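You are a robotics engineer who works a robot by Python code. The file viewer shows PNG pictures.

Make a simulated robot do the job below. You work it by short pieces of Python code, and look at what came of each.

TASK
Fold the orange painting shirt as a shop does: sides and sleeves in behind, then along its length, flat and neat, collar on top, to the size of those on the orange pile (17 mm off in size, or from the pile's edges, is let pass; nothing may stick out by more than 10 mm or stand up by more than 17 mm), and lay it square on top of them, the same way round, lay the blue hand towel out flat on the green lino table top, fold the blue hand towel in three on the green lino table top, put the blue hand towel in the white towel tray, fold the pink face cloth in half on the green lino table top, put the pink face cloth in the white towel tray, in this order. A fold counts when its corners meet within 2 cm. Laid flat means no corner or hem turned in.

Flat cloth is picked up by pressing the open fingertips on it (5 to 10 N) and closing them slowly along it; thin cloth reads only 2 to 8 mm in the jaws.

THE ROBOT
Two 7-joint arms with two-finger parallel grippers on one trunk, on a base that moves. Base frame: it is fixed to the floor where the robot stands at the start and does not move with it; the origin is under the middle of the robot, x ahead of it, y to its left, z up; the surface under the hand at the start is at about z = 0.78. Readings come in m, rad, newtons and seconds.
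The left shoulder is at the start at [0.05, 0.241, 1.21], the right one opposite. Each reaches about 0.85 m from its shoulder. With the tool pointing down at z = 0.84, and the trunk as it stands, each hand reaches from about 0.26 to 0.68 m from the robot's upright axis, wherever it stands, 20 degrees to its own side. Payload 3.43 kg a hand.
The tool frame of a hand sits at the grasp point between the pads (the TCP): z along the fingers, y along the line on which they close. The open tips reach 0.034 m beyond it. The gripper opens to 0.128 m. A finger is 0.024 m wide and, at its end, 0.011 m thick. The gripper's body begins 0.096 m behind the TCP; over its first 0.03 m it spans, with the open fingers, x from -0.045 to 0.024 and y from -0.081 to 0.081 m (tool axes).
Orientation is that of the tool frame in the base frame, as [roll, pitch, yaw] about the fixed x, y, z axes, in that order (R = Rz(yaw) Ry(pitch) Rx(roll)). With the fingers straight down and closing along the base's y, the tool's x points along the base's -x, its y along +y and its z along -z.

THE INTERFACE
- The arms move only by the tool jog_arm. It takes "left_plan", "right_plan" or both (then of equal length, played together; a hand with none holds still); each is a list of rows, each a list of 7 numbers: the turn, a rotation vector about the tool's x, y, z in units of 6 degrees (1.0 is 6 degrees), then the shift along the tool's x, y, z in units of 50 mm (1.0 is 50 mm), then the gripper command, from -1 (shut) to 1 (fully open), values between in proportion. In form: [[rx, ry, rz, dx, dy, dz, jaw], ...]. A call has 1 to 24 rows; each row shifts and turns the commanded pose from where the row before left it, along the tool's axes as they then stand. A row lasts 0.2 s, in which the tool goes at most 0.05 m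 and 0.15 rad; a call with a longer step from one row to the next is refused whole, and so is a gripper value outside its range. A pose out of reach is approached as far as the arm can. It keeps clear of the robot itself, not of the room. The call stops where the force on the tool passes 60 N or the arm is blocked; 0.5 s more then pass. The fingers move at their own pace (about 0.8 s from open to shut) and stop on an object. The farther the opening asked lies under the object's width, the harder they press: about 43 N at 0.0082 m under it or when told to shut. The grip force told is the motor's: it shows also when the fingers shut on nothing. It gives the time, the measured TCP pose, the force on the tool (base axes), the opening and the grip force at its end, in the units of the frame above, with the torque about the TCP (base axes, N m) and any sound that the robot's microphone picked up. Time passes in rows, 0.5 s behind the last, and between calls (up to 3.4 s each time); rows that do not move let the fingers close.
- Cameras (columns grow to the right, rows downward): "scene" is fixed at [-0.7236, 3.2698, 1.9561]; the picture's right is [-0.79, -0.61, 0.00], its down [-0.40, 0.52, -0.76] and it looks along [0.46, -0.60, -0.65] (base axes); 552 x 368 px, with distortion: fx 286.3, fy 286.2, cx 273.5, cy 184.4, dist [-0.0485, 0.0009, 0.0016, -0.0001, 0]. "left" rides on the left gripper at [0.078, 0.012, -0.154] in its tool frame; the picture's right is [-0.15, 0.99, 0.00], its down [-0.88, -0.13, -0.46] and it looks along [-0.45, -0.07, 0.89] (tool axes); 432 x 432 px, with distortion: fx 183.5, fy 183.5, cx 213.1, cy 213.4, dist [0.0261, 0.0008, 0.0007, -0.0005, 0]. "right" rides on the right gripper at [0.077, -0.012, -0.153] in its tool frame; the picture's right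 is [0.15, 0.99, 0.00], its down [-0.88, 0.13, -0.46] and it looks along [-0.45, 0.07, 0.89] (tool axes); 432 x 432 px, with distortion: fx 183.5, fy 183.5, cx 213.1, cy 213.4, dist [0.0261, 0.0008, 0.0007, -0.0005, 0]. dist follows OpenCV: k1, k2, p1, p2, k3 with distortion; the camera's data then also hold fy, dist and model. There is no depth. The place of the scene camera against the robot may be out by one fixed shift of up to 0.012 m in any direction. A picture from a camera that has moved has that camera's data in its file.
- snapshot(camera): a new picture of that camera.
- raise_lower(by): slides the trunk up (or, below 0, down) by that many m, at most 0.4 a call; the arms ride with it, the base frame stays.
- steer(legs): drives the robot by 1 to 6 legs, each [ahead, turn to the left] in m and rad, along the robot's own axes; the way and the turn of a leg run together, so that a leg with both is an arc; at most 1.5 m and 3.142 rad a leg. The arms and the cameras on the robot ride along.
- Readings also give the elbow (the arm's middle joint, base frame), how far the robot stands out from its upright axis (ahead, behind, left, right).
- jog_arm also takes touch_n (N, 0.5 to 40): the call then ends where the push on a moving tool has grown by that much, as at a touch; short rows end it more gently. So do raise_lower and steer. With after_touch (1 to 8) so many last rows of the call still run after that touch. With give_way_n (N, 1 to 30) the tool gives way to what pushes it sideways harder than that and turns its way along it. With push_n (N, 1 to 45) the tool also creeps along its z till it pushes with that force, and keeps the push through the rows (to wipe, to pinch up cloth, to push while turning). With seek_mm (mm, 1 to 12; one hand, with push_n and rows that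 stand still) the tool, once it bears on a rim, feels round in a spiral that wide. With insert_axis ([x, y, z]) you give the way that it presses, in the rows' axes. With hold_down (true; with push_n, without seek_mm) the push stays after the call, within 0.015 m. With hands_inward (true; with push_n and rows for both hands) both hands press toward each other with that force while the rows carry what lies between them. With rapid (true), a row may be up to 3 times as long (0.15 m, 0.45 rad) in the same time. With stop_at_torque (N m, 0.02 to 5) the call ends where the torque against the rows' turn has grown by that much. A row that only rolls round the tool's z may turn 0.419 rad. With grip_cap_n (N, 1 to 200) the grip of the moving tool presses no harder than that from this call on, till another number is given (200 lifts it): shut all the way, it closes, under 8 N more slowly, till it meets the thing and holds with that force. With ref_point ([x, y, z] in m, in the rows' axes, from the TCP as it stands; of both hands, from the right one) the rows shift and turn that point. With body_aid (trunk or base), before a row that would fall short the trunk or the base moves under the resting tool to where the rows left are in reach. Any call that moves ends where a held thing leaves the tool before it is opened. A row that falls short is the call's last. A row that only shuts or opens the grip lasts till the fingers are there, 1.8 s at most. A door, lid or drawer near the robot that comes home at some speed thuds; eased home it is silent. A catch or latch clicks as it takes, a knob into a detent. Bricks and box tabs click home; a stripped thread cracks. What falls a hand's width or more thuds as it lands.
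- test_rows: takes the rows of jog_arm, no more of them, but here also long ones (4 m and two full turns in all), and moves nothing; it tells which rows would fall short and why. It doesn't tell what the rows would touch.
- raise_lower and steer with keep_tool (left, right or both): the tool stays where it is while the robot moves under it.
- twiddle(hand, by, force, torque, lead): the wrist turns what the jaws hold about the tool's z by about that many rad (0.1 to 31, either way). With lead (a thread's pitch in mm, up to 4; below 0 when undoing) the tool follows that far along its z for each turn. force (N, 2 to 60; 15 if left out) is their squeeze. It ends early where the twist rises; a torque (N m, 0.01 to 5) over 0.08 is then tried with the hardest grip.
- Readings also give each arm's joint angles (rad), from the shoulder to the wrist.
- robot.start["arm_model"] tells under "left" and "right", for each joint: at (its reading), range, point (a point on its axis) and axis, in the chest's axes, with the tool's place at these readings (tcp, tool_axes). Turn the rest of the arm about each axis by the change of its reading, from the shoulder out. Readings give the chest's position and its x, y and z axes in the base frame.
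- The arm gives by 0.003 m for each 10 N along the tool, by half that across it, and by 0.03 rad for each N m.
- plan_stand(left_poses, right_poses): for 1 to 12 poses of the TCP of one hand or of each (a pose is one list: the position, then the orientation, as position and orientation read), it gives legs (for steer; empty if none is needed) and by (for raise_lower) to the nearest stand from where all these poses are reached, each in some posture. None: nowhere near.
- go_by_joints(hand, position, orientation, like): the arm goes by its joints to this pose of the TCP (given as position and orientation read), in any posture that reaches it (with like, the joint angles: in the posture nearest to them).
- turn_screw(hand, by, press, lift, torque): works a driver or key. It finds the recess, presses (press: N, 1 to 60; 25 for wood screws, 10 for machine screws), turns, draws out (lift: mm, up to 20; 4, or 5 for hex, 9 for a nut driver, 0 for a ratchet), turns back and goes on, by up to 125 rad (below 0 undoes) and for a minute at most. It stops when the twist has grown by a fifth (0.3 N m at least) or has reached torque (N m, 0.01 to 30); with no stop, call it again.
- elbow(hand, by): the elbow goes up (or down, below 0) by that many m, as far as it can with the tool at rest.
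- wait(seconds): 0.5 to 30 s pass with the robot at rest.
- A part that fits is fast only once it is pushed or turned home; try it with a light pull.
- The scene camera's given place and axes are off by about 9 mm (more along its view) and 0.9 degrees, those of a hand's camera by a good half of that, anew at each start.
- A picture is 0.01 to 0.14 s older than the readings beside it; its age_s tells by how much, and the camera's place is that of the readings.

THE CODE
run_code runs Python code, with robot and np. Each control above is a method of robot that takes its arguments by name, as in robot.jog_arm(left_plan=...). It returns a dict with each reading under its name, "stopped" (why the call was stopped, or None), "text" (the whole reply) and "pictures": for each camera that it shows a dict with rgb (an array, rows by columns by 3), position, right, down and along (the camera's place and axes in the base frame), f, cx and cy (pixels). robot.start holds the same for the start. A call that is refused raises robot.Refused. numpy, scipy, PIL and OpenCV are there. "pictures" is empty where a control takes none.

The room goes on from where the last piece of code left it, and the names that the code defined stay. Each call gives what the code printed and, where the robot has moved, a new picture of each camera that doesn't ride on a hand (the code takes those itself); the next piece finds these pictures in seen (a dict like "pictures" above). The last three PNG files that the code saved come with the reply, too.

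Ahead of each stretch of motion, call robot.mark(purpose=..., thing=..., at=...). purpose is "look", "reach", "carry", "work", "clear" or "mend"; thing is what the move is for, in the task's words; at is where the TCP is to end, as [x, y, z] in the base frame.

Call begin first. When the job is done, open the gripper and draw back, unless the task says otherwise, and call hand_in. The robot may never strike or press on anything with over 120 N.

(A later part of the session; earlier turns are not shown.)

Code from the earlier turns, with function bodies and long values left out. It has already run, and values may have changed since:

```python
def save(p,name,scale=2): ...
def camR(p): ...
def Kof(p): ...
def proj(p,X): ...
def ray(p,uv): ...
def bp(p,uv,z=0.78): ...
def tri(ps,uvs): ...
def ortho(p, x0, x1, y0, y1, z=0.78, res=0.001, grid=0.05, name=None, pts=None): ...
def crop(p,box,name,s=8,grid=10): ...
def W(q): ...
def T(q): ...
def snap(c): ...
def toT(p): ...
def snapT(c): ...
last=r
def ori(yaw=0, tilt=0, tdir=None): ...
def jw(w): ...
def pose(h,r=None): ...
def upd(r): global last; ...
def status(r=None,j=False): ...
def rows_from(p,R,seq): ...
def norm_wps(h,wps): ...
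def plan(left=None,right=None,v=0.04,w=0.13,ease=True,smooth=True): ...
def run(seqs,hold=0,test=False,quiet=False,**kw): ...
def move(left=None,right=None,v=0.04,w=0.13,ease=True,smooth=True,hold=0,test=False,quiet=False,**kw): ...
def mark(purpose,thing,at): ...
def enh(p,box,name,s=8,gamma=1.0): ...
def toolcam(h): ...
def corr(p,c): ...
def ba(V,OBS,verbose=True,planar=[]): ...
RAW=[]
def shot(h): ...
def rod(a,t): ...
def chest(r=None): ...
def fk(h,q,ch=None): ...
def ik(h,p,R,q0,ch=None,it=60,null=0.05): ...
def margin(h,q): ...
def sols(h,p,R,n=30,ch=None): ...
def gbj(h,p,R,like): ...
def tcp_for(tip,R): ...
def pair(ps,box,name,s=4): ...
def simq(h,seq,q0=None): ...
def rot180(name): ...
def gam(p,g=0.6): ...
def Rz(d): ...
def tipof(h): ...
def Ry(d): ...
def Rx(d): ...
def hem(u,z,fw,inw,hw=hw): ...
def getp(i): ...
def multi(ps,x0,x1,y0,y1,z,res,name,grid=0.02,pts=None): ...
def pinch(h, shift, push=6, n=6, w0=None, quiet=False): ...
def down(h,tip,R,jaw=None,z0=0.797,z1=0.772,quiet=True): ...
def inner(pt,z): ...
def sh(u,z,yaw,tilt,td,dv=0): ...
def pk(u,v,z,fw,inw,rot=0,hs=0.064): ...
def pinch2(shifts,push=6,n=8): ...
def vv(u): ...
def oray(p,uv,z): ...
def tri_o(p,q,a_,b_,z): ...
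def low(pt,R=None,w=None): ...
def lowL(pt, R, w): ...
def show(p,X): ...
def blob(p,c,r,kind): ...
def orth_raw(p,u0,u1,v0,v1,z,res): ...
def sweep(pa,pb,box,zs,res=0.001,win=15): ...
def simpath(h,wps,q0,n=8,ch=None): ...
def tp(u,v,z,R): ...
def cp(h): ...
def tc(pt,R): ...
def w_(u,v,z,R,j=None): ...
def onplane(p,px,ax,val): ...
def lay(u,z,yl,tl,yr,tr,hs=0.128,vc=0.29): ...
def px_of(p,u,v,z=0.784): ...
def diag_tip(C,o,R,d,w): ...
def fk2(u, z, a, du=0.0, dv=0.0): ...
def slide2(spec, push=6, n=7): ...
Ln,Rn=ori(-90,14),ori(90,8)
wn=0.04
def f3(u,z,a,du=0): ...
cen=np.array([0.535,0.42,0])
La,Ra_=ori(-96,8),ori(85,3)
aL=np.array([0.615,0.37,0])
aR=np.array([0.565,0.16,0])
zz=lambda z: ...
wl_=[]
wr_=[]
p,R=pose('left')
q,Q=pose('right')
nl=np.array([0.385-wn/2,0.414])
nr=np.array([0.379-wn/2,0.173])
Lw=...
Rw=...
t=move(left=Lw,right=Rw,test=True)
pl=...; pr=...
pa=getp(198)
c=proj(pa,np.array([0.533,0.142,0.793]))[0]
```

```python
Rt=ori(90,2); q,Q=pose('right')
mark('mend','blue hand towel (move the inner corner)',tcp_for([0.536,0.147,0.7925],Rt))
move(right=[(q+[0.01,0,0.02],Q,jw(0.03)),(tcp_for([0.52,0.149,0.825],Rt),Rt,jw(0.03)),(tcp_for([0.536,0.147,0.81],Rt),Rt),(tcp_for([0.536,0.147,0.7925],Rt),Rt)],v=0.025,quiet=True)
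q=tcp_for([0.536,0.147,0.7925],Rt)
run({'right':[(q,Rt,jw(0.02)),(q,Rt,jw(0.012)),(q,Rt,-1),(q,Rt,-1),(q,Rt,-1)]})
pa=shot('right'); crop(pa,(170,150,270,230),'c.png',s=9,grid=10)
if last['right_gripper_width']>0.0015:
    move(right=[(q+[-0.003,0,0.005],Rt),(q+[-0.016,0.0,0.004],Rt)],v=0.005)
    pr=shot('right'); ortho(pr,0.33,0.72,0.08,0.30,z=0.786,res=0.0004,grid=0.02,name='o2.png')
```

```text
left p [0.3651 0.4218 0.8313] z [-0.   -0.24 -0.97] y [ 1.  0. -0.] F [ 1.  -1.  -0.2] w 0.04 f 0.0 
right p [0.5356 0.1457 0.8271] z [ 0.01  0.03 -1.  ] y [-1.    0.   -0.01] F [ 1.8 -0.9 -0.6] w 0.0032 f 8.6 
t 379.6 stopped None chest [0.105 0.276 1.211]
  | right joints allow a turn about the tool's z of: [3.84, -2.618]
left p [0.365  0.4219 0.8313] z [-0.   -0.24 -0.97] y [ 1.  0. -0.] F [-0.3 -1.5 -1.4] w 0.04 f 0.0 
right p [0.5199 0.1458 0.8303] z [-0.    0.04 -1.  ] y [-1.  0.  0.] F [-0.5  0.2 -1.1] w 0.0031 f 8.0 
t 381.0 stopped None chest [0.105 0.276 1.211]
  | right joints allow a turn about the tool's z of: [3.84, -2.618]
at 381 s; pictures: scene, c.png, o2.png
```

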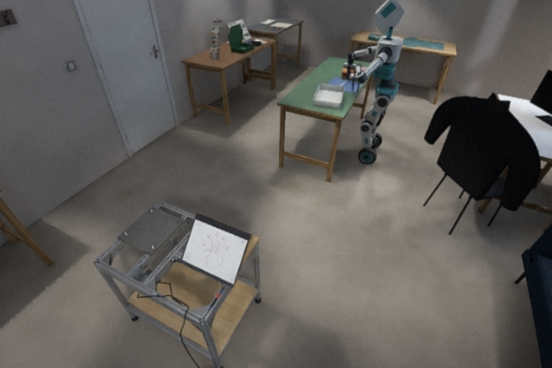

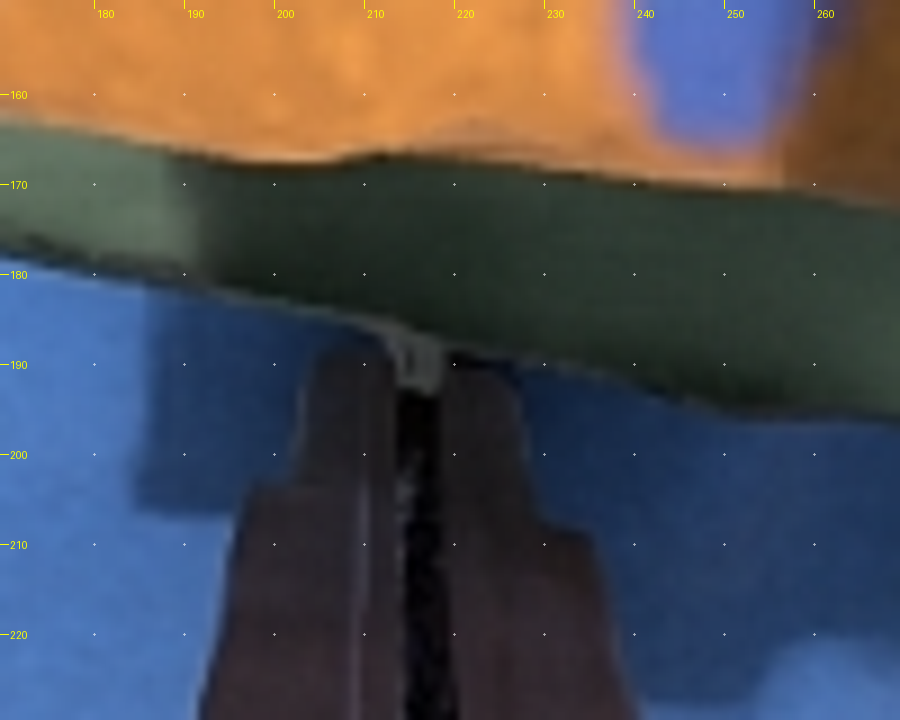

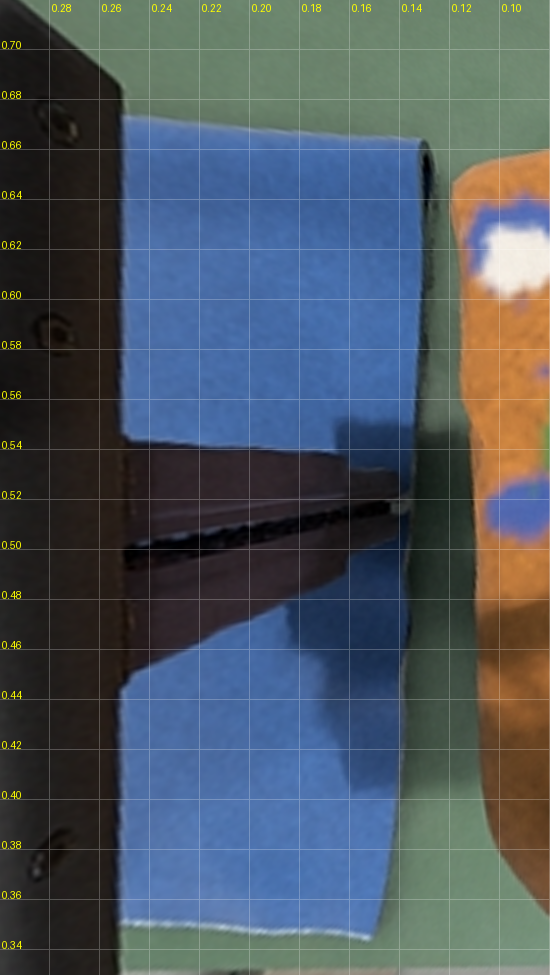

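```python
mark('mend','blue hand towel (re-lay the inner corner)',tcp_for([0.498,0.146,0.797],Rt))
wp=[(tcp_for(x,Rt),Rt) for x in ([0.535,0.148,0.82],[0.565,0.153,0.855],[0.545,0.153,0.853],[0.518,0.149,0.822],[0.498,0.146,0.798])]
move(right=wp,v=0.013)
pr=shot('right'); pl=shot('left'); ortho(pr,0.33,0.72,0.08,0.30,z=0.786,res=0.0004,grid=0.02,name='o2.png'); crop(pr,(60,130,400,240),'c.png',s=4,grid=20)
ortho(pl,0.33,0.72,0.08,0.48,z=0.786,res=0.0005,grid=0.02,name='o1.png')
```

```text
left p [0.3651 0.4218 0.8313] z [-0.   -0.24 -0.97] y [ 1.  0. -0.] F [ 0.6 -1.9 -0.4] w 0.04 f 0.0 
right p [0.4977 0.1448 0.8318] z [ 0.01  0.04 -1.  ] y [-1.   -0.01 -0.01] F [ 1.2  1.4 -1.9] w 0.0031 f 7.9 
t 384.3 stopped None chest [0.105 0.276 1.211]
  | right joints allow a turn about the tool's z of: [3.665, -2.793]
at 384 s; pictures: scene, o2.png, c.png, o1.png
```

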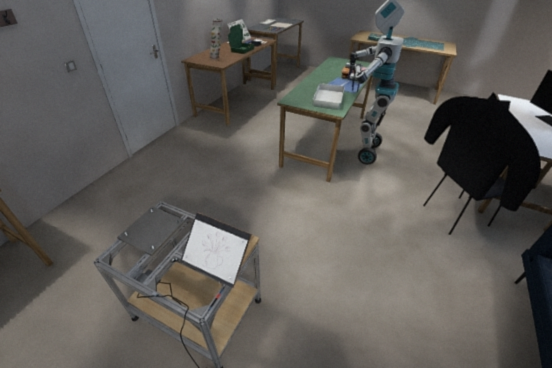

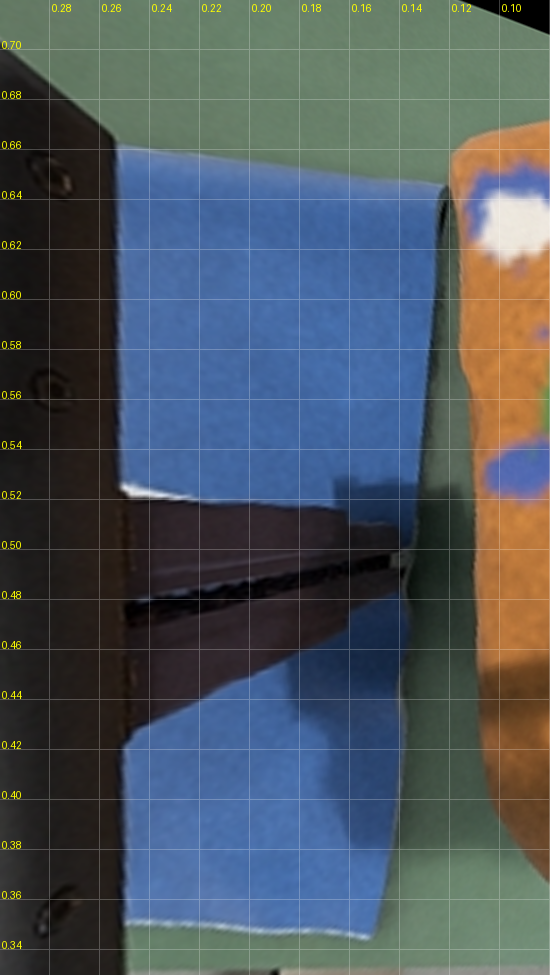

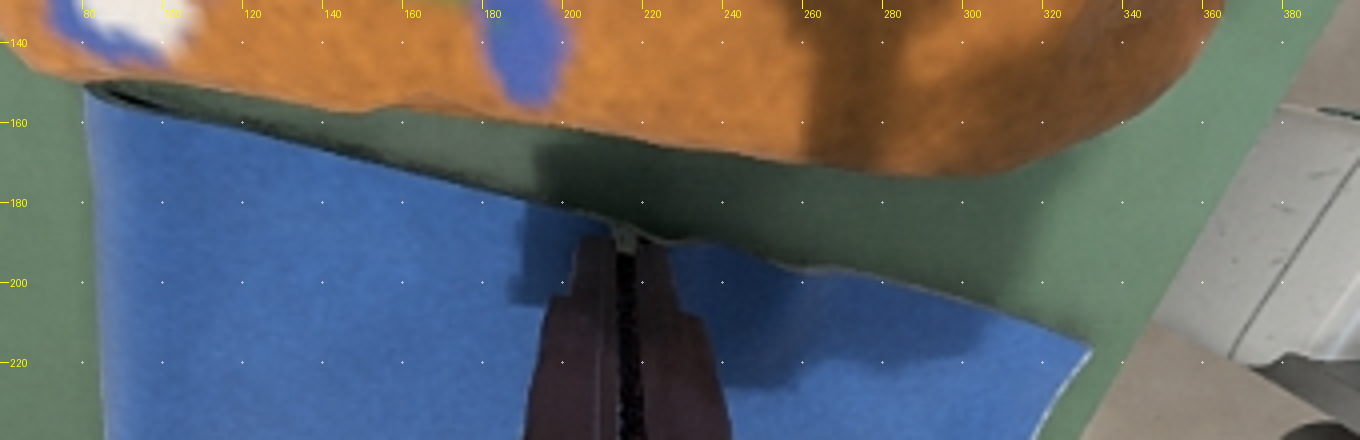

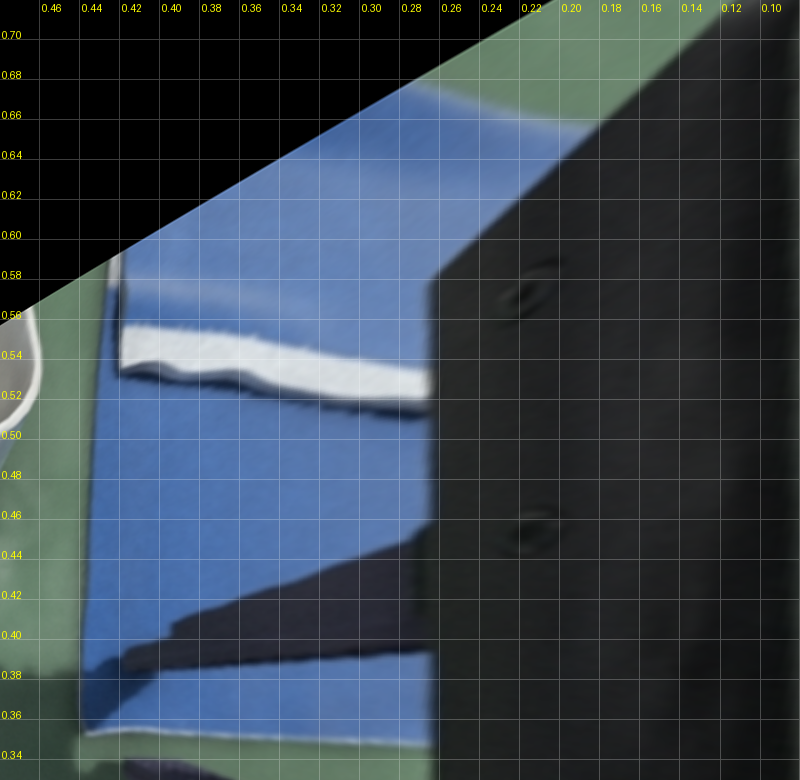

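```python
q,Q=pose('right')
mark('mend','blue hand towel (smooth the lower layer)',tcp_for([0.61,0.164,0.7895],Rt))
run({'right':[(q+[0,0,-0.002],Rt,jw(0.02)),(q+[0,0,0.0],Rt,jw(0.03)),(q+[0.002,0.002,0.018],Rt,jw(0.03))]},quiet=True)
move(right=[(tcp_for([0.555,0.155,0.822],Rt),Rt),(tcp_for([0.574,0.157,0.803],Rt),Rt)],v=0.025,quiet=True)
move(right=[(tcp_for([0.575,0.157,0.7895],Rt),Rt),(tcp_for([0.609,0.165,0.7895],Rt),Rt)],v=0.008,smooth=False,quiet=True)
pa=shot('right'); ortho(pa,0.33,0.72,0.08,0.30,z=0.786,res=0.0004,grid=0.02,name='o1.png')
q,Q=pose('right')
mark('reach','blue hand towel (near right corner)',tcp_for([*nr,0.798],Rn))
move(right=[(q+[0,0,0.025],Q),(tcp_for([0.48,0.175,0.84],ori(90,6)),ori(90,6),jw(wn)),(tcp_for([nr[0]+0.006,nr[1],0.82],Rn),Rn,jw(wn)),(tcp_for([*nr,0.80],Rn),Rn,jw(wn))],v=0.03)
pr=shot('right'); pl=shot('left'); ortho(pr,0.32,0.60,0.10,0.24,z=0.786,res=0.0003,grid=0.02,name='o2.png'); ortho(pl,0.32,0.62,0.30,0.48,z=0.786,res=0.0003,grid=0.02,name='o3.png'); print(len(RAW))
```

```text
left p [0.3651 0.422  0.8311] z [-0.   -0.24 -0.97] y [ 1.  0. -0.] F [ 0.   1.9 -0.5] w 0.04 f 0.1 
right p [0.3582 0.1687 0.8334] z [-0.    0.14 -0.99] y [-1.    0.01  0.  ] F [-1.2 -0.8  0.2] w 0.04 f 0.0 
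t 391.3 stopped None chest [0.105 0.276 1.212]
  | right joints allow a turn about the tool's z of: [3.491, -3.665]
208
at 391 s; pictures: scene, o1.png, o2.png, o3.png
```

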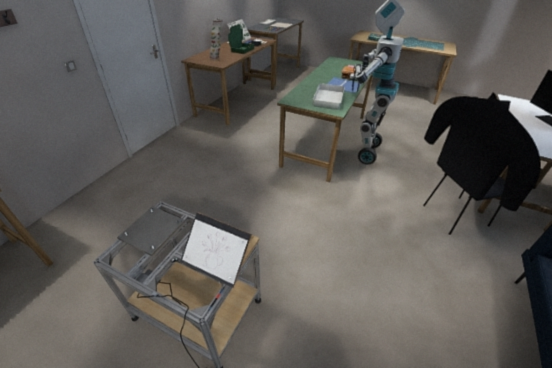

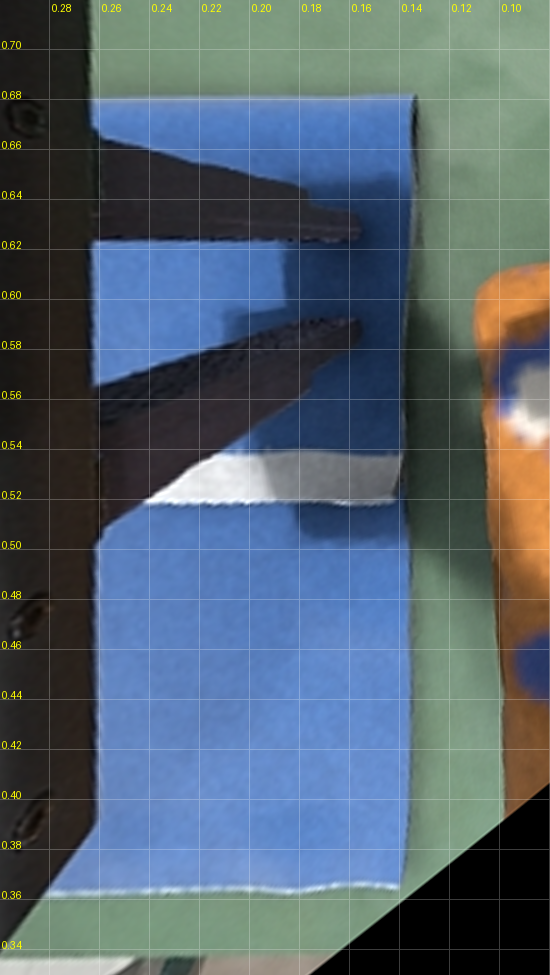

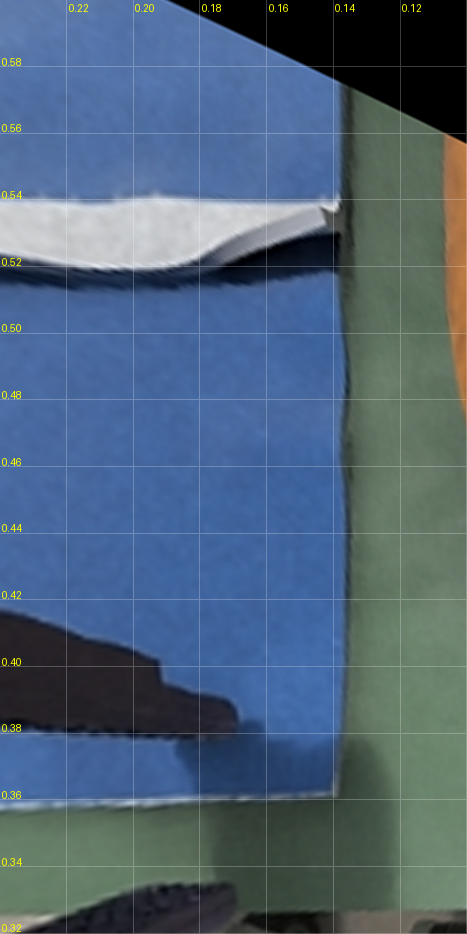

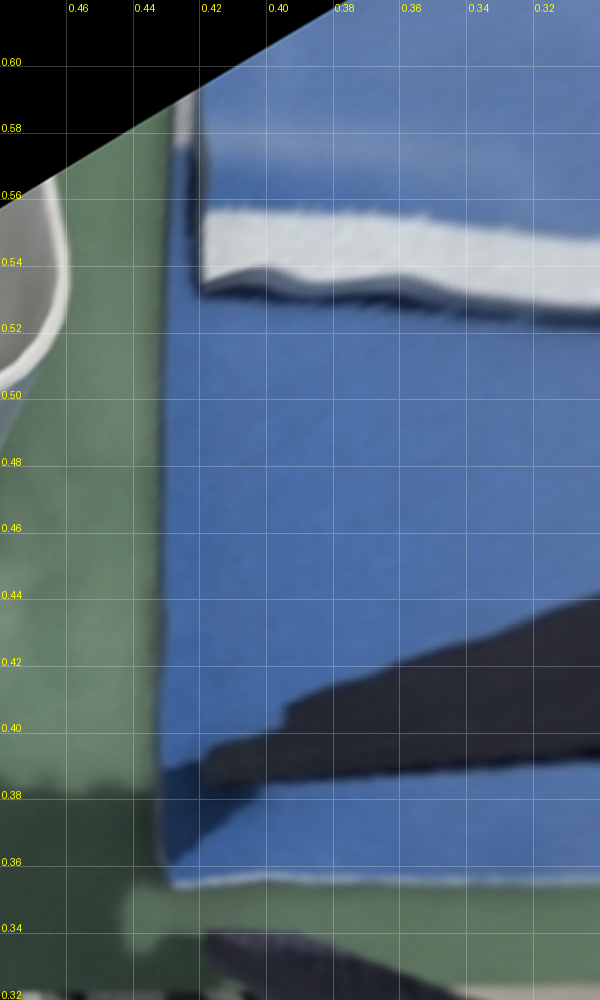

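```python
q,Q=pose('right'); w3=0.10; t_=np.array([0.503+w3/2,0.178]); Ro3=Ry(-1.8)@ori(90,5)
mark('mend','blue hand towel (set the inner flap to a third)',tcp_for([*t_,0.787],Ro3))
move(right=[(q+[0.012,0,0.02],Q,jw(0.07)),(tcp_for([0.53,0.178,0.83],Ro3),Ro3,jw(w3)),(tcp_for([*t_,0.798],Ro3),Ro3,jw(w3))],v=0.03,quiet=True)
r=move(right=[(tcp_for([*t_,0.78],Ro3),Ro3)],v=0.004,ease=False,touch_n=5,quiet=True); print(tipof('right').round(4),r['stopped'] is not None)
slide2({'right':(w3+0.015,[0.0075,0,0])},push=6,n=4)
pa=shot('right'); ortho(pa,0.33,0.72,0.08,0.30,z=0.786,res=0.0004,grid=0.02,name='o1.png')
```

```text
[0.5536 0.1785 0.787 ] True
left p [0.3648 0.422  0.8311] z [-0.   -0.24 -0.97] y [ 1.  0. -0.] F [ 1.8  0.1 -0.3] w 0.04 f 0.0 
right p [0.5589 0.1756 0.8201] z [ 0.03  0.08 -1.  ] y [-1.    0.   -0.03] F [ 0.2 -1.   5.8] w 0.115 f 0.1 
t 396.8 stopped None chest [0.104 0.276 1.212]
  | right joints allow a turn about the tool's z of: [4.363, -2.618]
at 397 s; pictures: scene, o1.png
```

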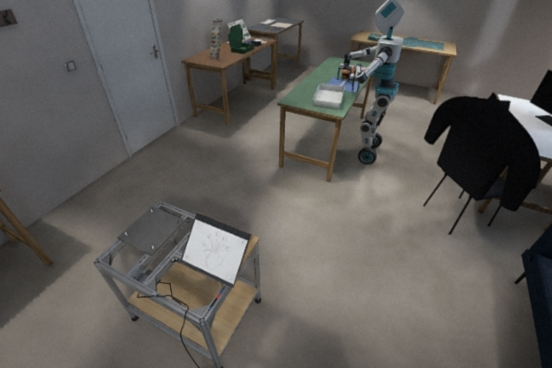

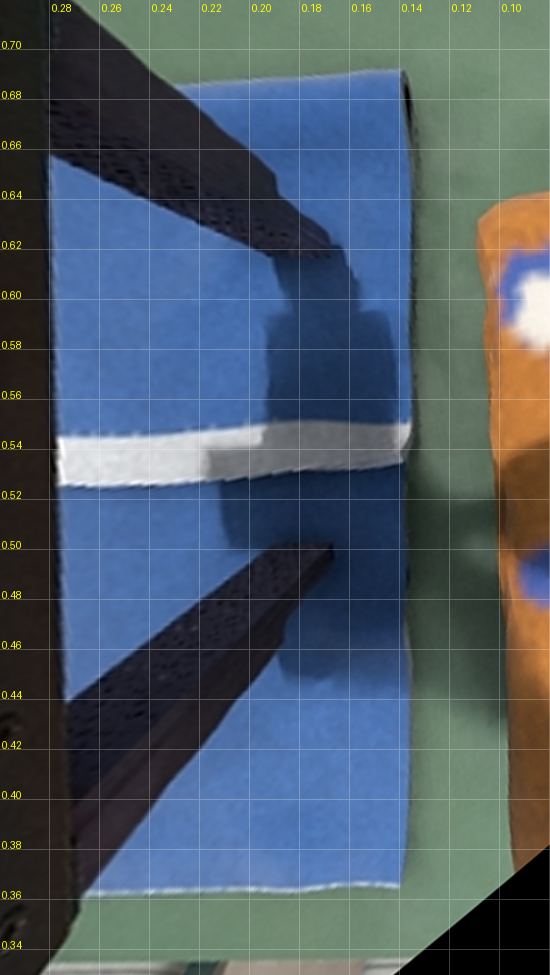

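```python
q,Q=pose('right'); p,R=pose('left')
nl=np.array([0.362,0.408]); nr=np.array([0.368,0.162])
mark('reach','blue hand towel (near corners)',tcp_for([*nr,0.786],Rn))
move(right=[(q+[0,0,0.025],Q),(tcp_for([0.47,0.17,0.835],ori(90,6)),ori(90,6),jw(wn)),(tcp_for([nr[0]+0.006,nr[1],0.818],Rn),Rn,jw(wn)),(tcp_for([*nr,0.797],Rn),Rn,jw(wn))],
     left=[(p,R),(p,R),(tcp_for([*nl,0.797],Ln),Ln),(tcp_for([*nl,0.797],Ln),Ln)],v=0.03,quiet=True)
for h,t_,R in (('left',nl,Ln),('right',nr,Rn)):
    r=move(**{h:[(tcp_for([*t_,0.777],R),R)]},v=0.004,ease=False,touch_n=5,quiet=True); print(h,tipof(h).round(4),r['stopped'] is not None)
if max(tipof('left')[2],tipof('right')[2])<0.79:
    mark('work','blue hand towel (pinch up the near edge)',pose('right')[0]+[0.018,0,0])
    pinch2({'left':[0.018,0,0],'right':[0.018,0,0]},push=5,n=6)
pl=shot('left'); pr=shot('right')
crop(pl,(140,110,290,240),'c.png',s=6,grid=10); crop(pr,(140,110,290,240),'c2.png',s=6,grid=10); print(cp('left'),cp('right'))
```

```text
left [0.3629 0.407  0.786 ] True
right [0.3693 0.1625 0.7854] True
left p [0.3799 0.4148 0.819 ] z [ 0.   -0.25 -0.97] y [ 1.   -0.    0.01] F [-2.1 -0.8  5.3] w 0.0027 f 32.8 
right p [0.3864 0.1583 0.8191] z [ 0.    0.14 -0.99] y [-1.   -0.01 -0.  ] F [-3.3 -1.8  4.2] w 0.002 f 33.8 
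t 404.7 stopped None chest [0.104 0.276 1.212]
  | left joints allow a turn about the tool's z of: [3.316, -4.014] | right joints allow a turn about the tool's z of: [3.665, -3.491]
[0.38006115 0.41446652 0.78916943] [0.38651594 0.15550798 0.7893986 ]
at 405 s; pictures: scene, c.png, c2.png
```

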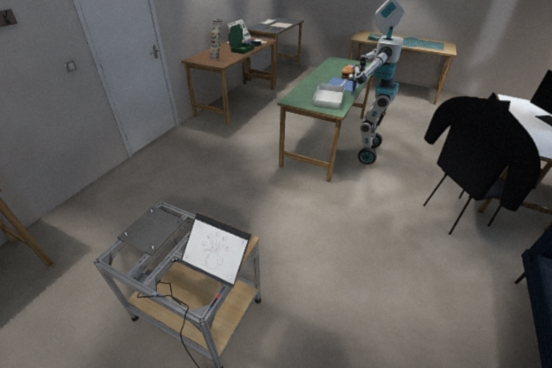

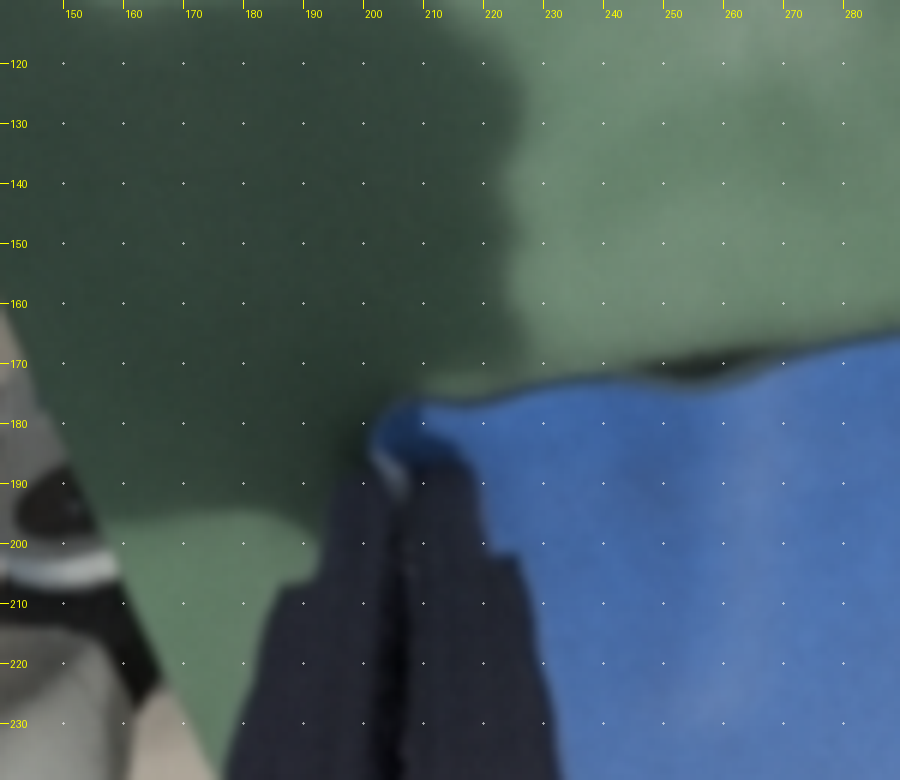

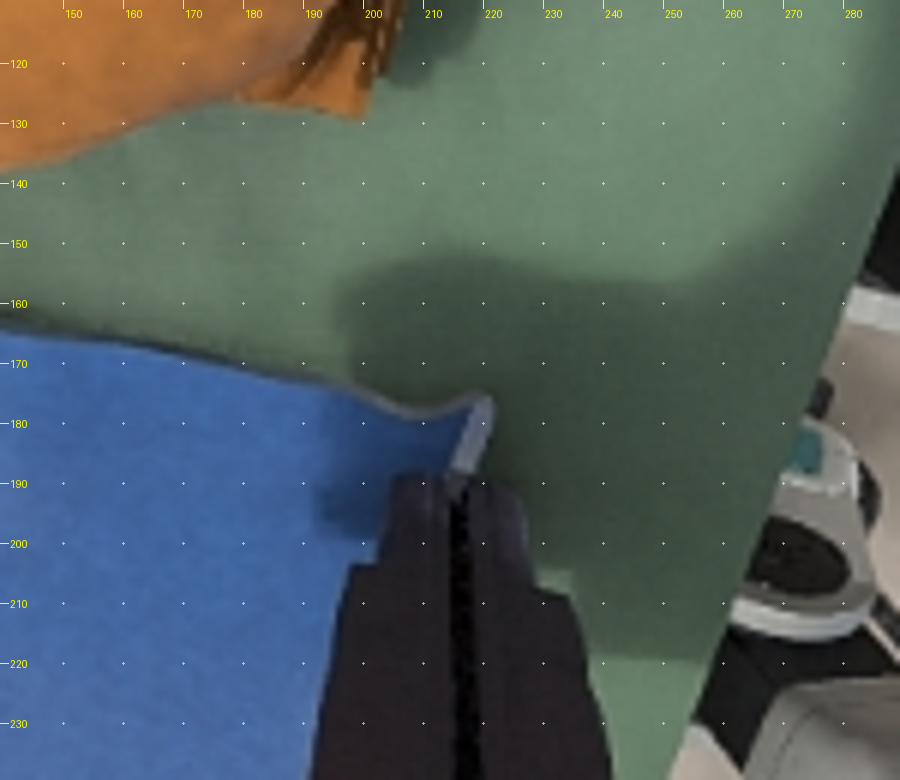

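```python
def f4(u,z,a):
    Ql,Qr=Ry(12*a)@ori(-90,14),Ry(12*a)@ori(90,8)
    return (tc([u-0.003+0.003*a,0.4145-0.002*a,z],Ql),Ql),(tc([u+0.003-0.002*a,0.1555-0.002*a,z],Qr),Qr)
K=[f4(0.383,0.812,0.03)]
mark('work','blue hand towel (fold the near third over)',f4(0.655,0.812,1)[1][0])
move(left=[K[0][0]],right=[K[0][1]],v=0.012)
if min(last['left_gripper_width'],last['right_gripper_width'])>0.0012:
    K=[f4(0.41,0.855,0.14),f4(0.465,0.902,0.35),f4(0.53,0.916,0.58),f4(0.585,0.878,0.8),f4(0.626,0.839,0.94),f4(0.652,0.814,1)]
    move(left=[k[0] for k in K],right=[k[1] for k in K],v=0.024)
pl=shot('left'); pr=shot('right')
ortho(pl,0.45,0.75,0.26,0.48,z=0.793,res=0.0003,grid=0.02,name='o1.png'); ortho(pr,0.45,0.75,0.08,0.30,z=0.793,res=0.0003,grid=0.02,name='o2.png')
```

```text
left p [0.3812 0.415  0.8409] z [-0.01 -0.24 -0.97] y [ 1.   -0.   -0.01] F [ 0.6 -0.7  0.7] w 0.0027 f 32.5 
right p [0.3866 0.1581 0.8398] z [-0.01  0.14 -0.99] y [-1.    0.    0.01] F [0.2 1.4 1.2] w 0.0018 f 33.1 
t 405.8 stopped None chest [0.105 0.276 1.212]
  | left joints allow a turn about the tool's z of: [2.793, -3.84] | right joints allow a turn about the tool's z of: [3.491, -3.316]
left p [0.6583 0.4131 0.8419] z [-0.2  -0.24 -0.95] y [ 0.98 -0.   -0.2 ] F [ 0.7 -1.1 -1.2] w 0.0027 f 32.5 
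right p [0.6592 0.1564 0.8429] z [-0.2   0.14 -0.97] y [-0.98  0.    0.21] F [-2.6  0.3  0.7] w 0.0018 f 33.6 
t 409.3 stopped None chest [0.105 0.276 1.212]
  | left joints allow a turn about the tool's z of: [1.92, -4.189] | right joints allow a turn about the tool's z of: [4.014, -1.92]
at 409 s; pictures: scene, o1.png, o2.png
```

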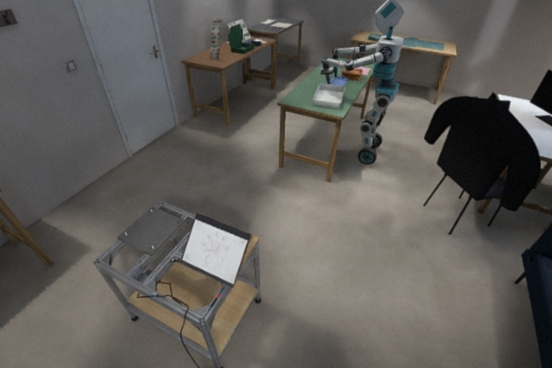

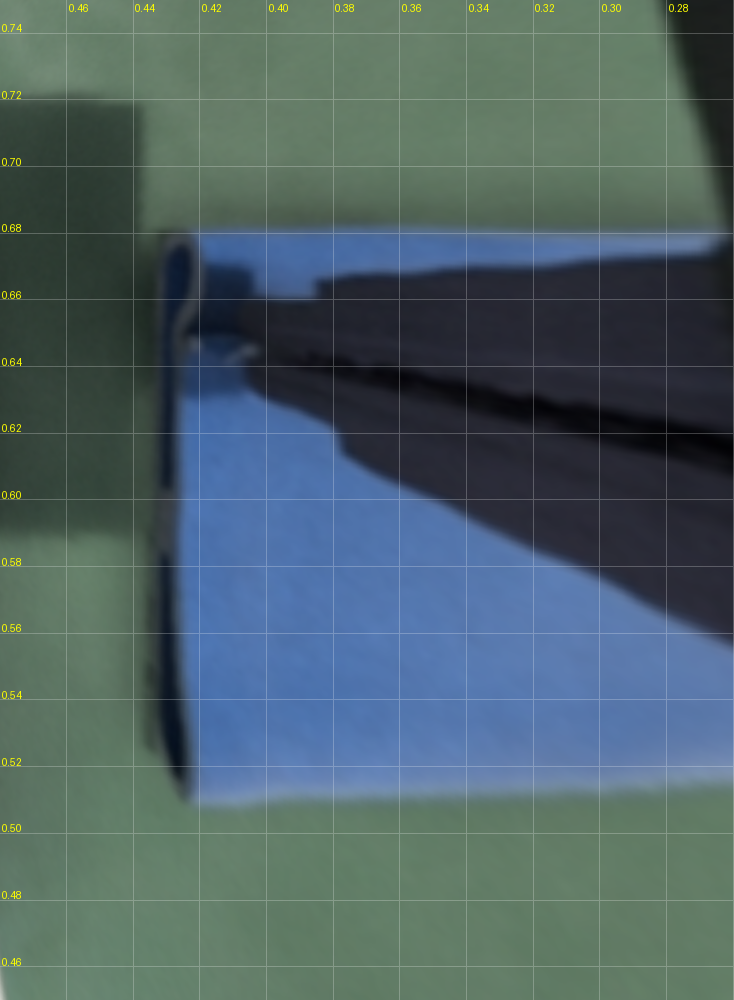

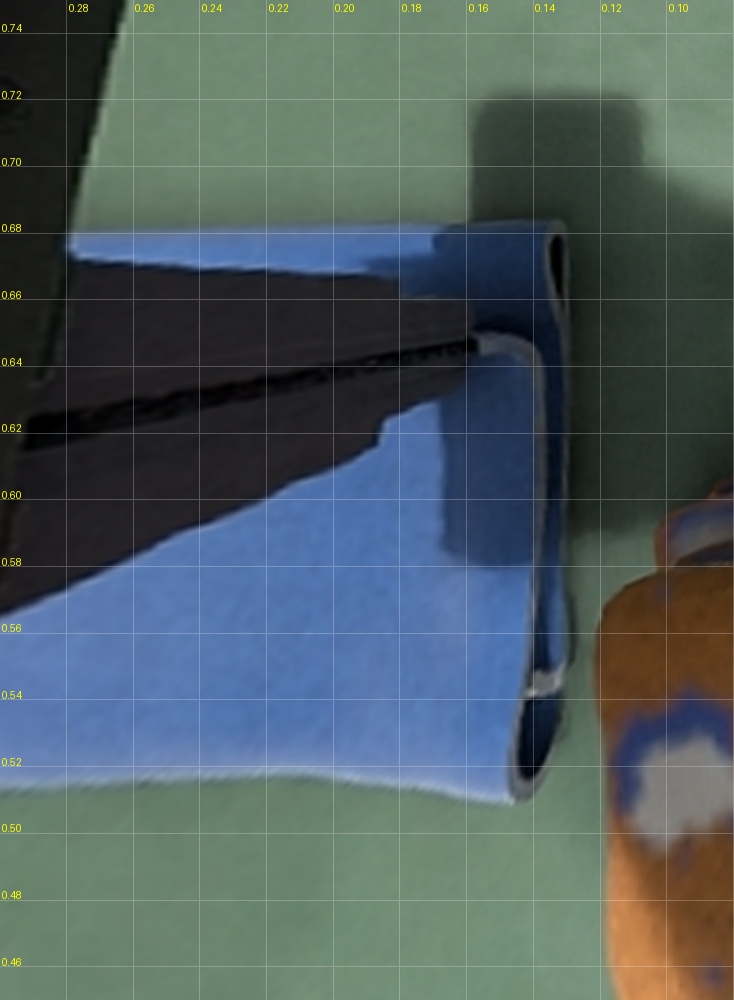

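```python
pa=getp(208); print(len(RAW),pa['position'],pr['position'])
c=proj(pa,np.array([0.537,0.139,0.797]))[0]; print(c); crop(pa,(int(c[0])-30,int(c[1])-20,int(c[0])+30,int(c[1])+20),'c2.png',s=14,grid=10)
c=proj(pr,np.array([0.537,0.139,0.797]))[0]; print(c, proj(pr,np.array([[0.531,0.137,0.789],[0.551,0.136,0.789],[0.547,0.139,0.80]])))
q=dict(pr); q['rgb']=np.clip(255*(pr['rgb']/255.)**0.6,0,255).astype(np.uint8)
crop(q,(int(c[0])-35,int(c[1])-20,int(c[0])+35,int(c[1])+20),'c.png',s=16,grid=5)
```

```text
213 [0.56816156 0.08199868 0.97391873] [0.70203667 0.05425392 0.98486086]
[242.80935584 171.84968467]
[302.48475159 181.18545645] [[303.69510352 177.25035733]
 [290.51982508 175.59392206]
 [296.88591976 181.84234906]]
at 409 s; pictures: c2.png, c.png
```

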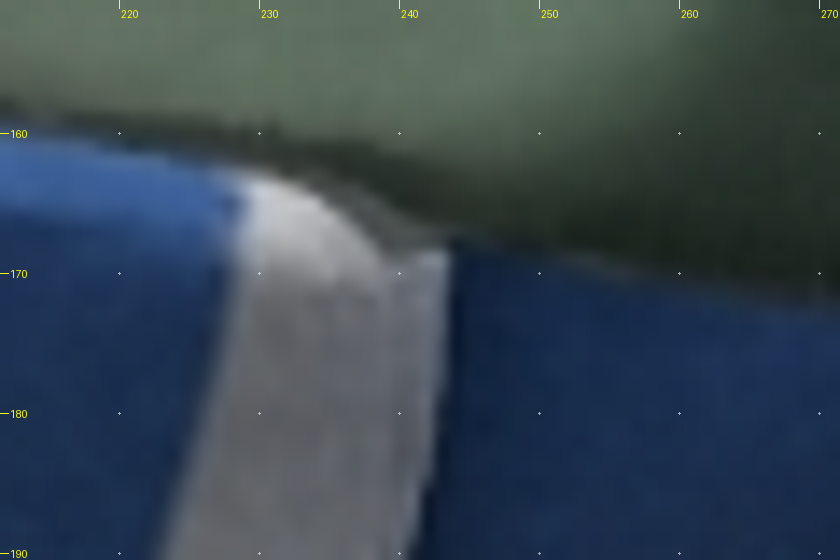

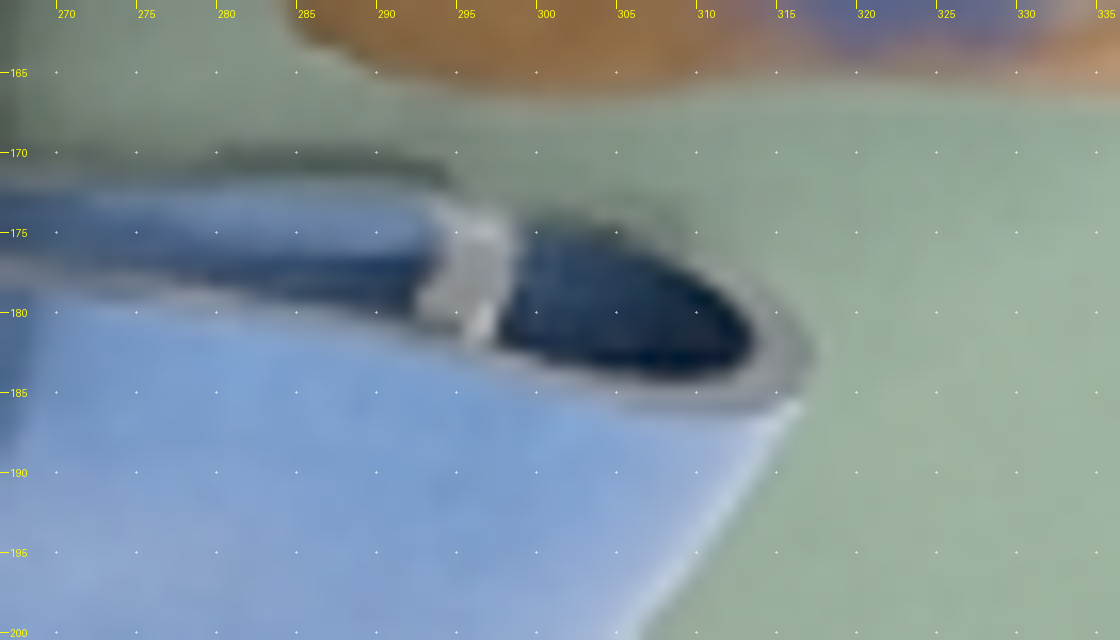

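```python
K=[f4(0.63,0.845,0.95),f4(0.603,0.882,0.85),f4(0.624,0.885,0.88),f4(0.651,0.862,0.95),f4(0.669,0.836,1),f4(0.672,0.813,1)]
t=move(left=[k[0] for k in K],right=[k[1] for k in K],v=0.018,test=True)
if 'short' not in t['text']:
    mark('work','blue hand towel (bring the outer flap to the fold)',K[-1][1][0])
    move(left=[k[0] for k in K],right=[k[1] for k in K],v=0.018)
    pl=shot('left'); pr=shot('right')
    ortho(pl,0.45,0.75,0.26,0.48,z=0.793,res=0.0003,grid=0.02,name='o1.png'); ortho(pr,0.45,0.75,0.08,0.30,z=0.793,res=0.0003,grid=0.02,name='o2.png')
    c=proj(pr,np.array([0.545,0.139,0.797]))[0]
    q=dict(pr); q['rgb']=np.clip(255*(pr['rgb']/255.)**0.6,0,255).astype(np.uint8)
    crop(q,(int(c[0])-35,int(c[1])-20,int(c[0])+35,int(c[1])+20),'c.png',s=16,grid=5)
```

```text
TEST 13 every row is in reach
left p [0.6787 0.4128 0.8425] z [-0.2  -0.24 -0.95] y [ 0.98  0.   -0.21] F [-0.5 -0.   1.2] w 0.0027 f 32.1 
right p [0.679  0.1565 0.8418] z [-0.21  0.14 -0.97] y [-0.98  0.    0.21] F [-2.1  0.2  2.1] w 0.0018 f 33.4 
t 412.5 stopped None chest [0.105 0.276 1.212]
  | left joints allow a turn about the tool's z of: [1.745, -4.189] | right joints allow a turn about the tool's z of: [4.189, -1.745]
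at 413 s; pictures: scene, o1.png, o2.png, c.png
```

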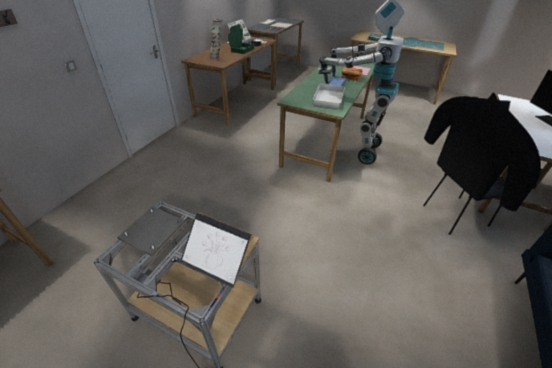

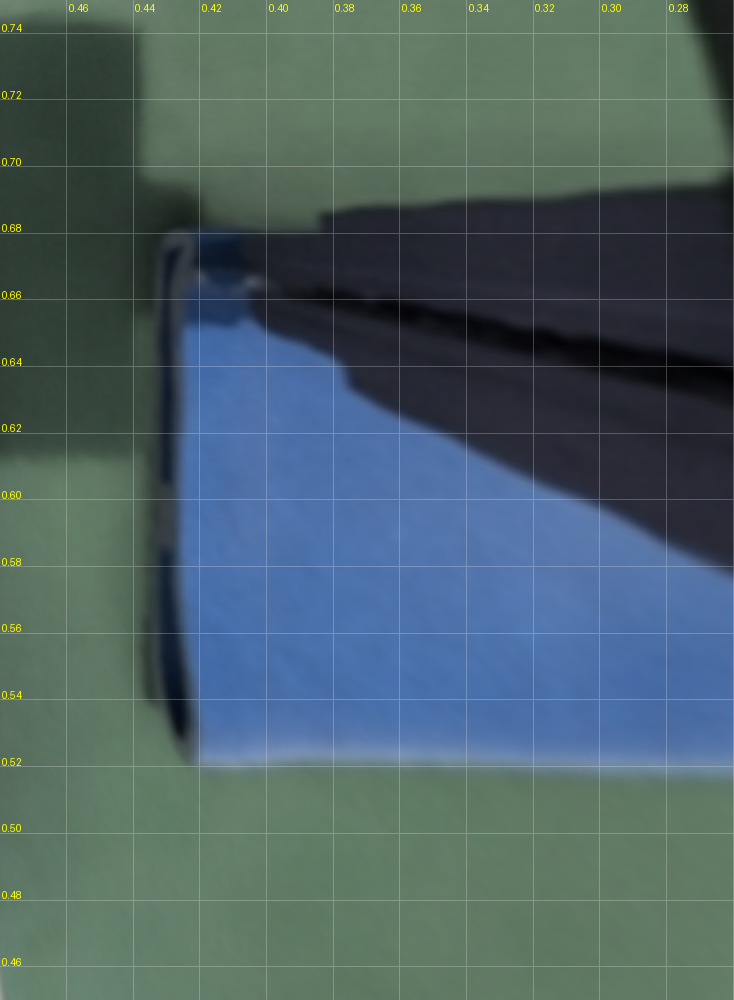

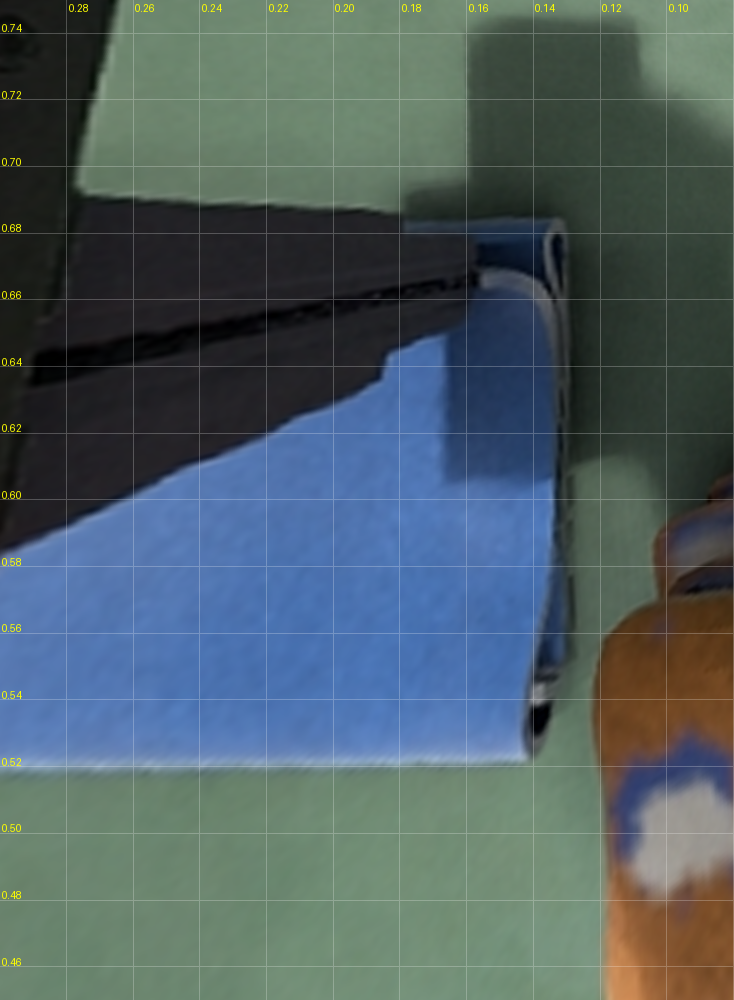

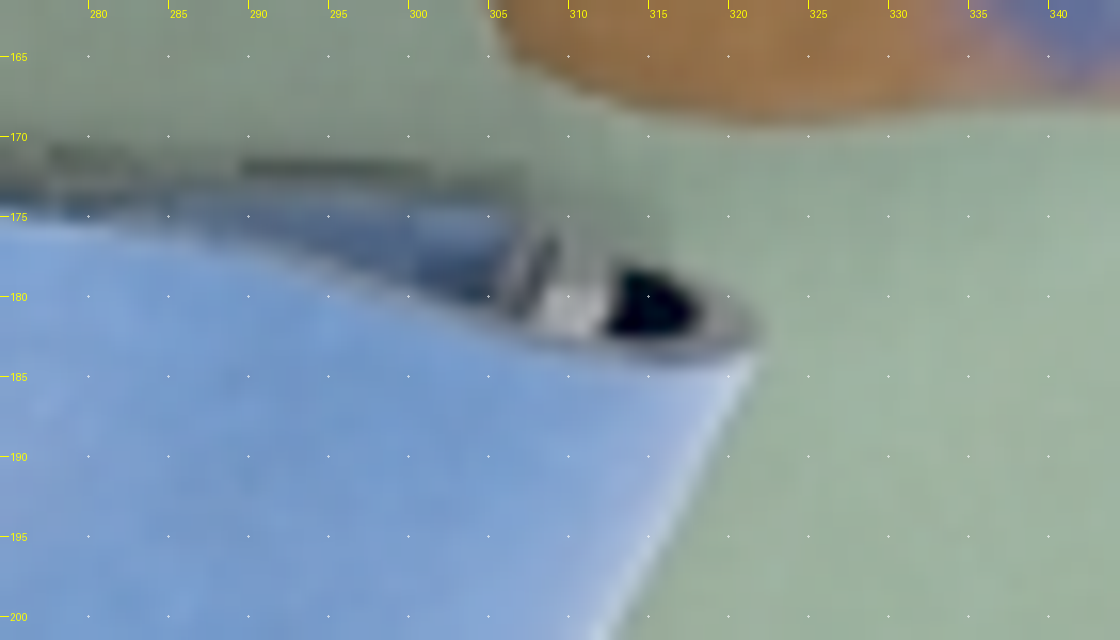

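```python
K=[f4(0.645,0.845,0.9),f4(0.58,0.895,0.75),f4(0.505,0.912,0.55),f4(0.44,0.868,0.4),f4(0.398,0.824,0.3),f4(0.371,0.797,0.2)]
mark('mend','blue hand towel (open the outer flap)',K[-1][1][0])
move(left=[k[0] for k in K],right=[k[1] for k in K],v=0.03,quiet=True)
q,Q=pose('right')
run({'right':[(q+[-0.002,0,0],Q,jw(0.025)),(q+[-0.003,0,0.003],Q,jw(0.03)),(q+[0,0,0.015],Q,jw(0.03))]},quiet=True)
pa=shot('right')
mark('mend','blue hand towel (move the inner corner)',tcp_for([0.536,0.147,0.7925],Rt))
move(right=[(tcp_for([0.45,0.155,0.83],Rt),Rt,jw(0.03)),(tcp_for([0.535,0.147,0.818],Rt),Rt)],v=0.03)
pr=shot('right'); print(len(RAW))
ortho(pa,0.32,0.60,0.10,0.24,z=0.786,res=0.0003,grid=0.02,name='o1.png'); ortho(pr,0.32,0.72,0.10,0.24,z=0.786,res=0.0004,grid=0.02,name='o2.png')
```

```text
left p [0.3697 0.4139 0.8278] z [-0.05 -0.24 -0.97] y [ 1.    0.   -0.05] F [1.6 0.7 0.5] w 0.0027 f 32.7 
right p [0.535  0.1458 0.8517] z [-0.    0.03 -1.  ] y [-1.  0.  0.] F [0.5 0.1 1.1] w 0.0298 f 0.0 
t 418.7 stopped None chest [0.105 0.276 1.212]
  | right joints allow a turn about the tool's z of: [3.665, -2.618]
217
at 419 s; pictures: scene, o1.png, o2.png
```

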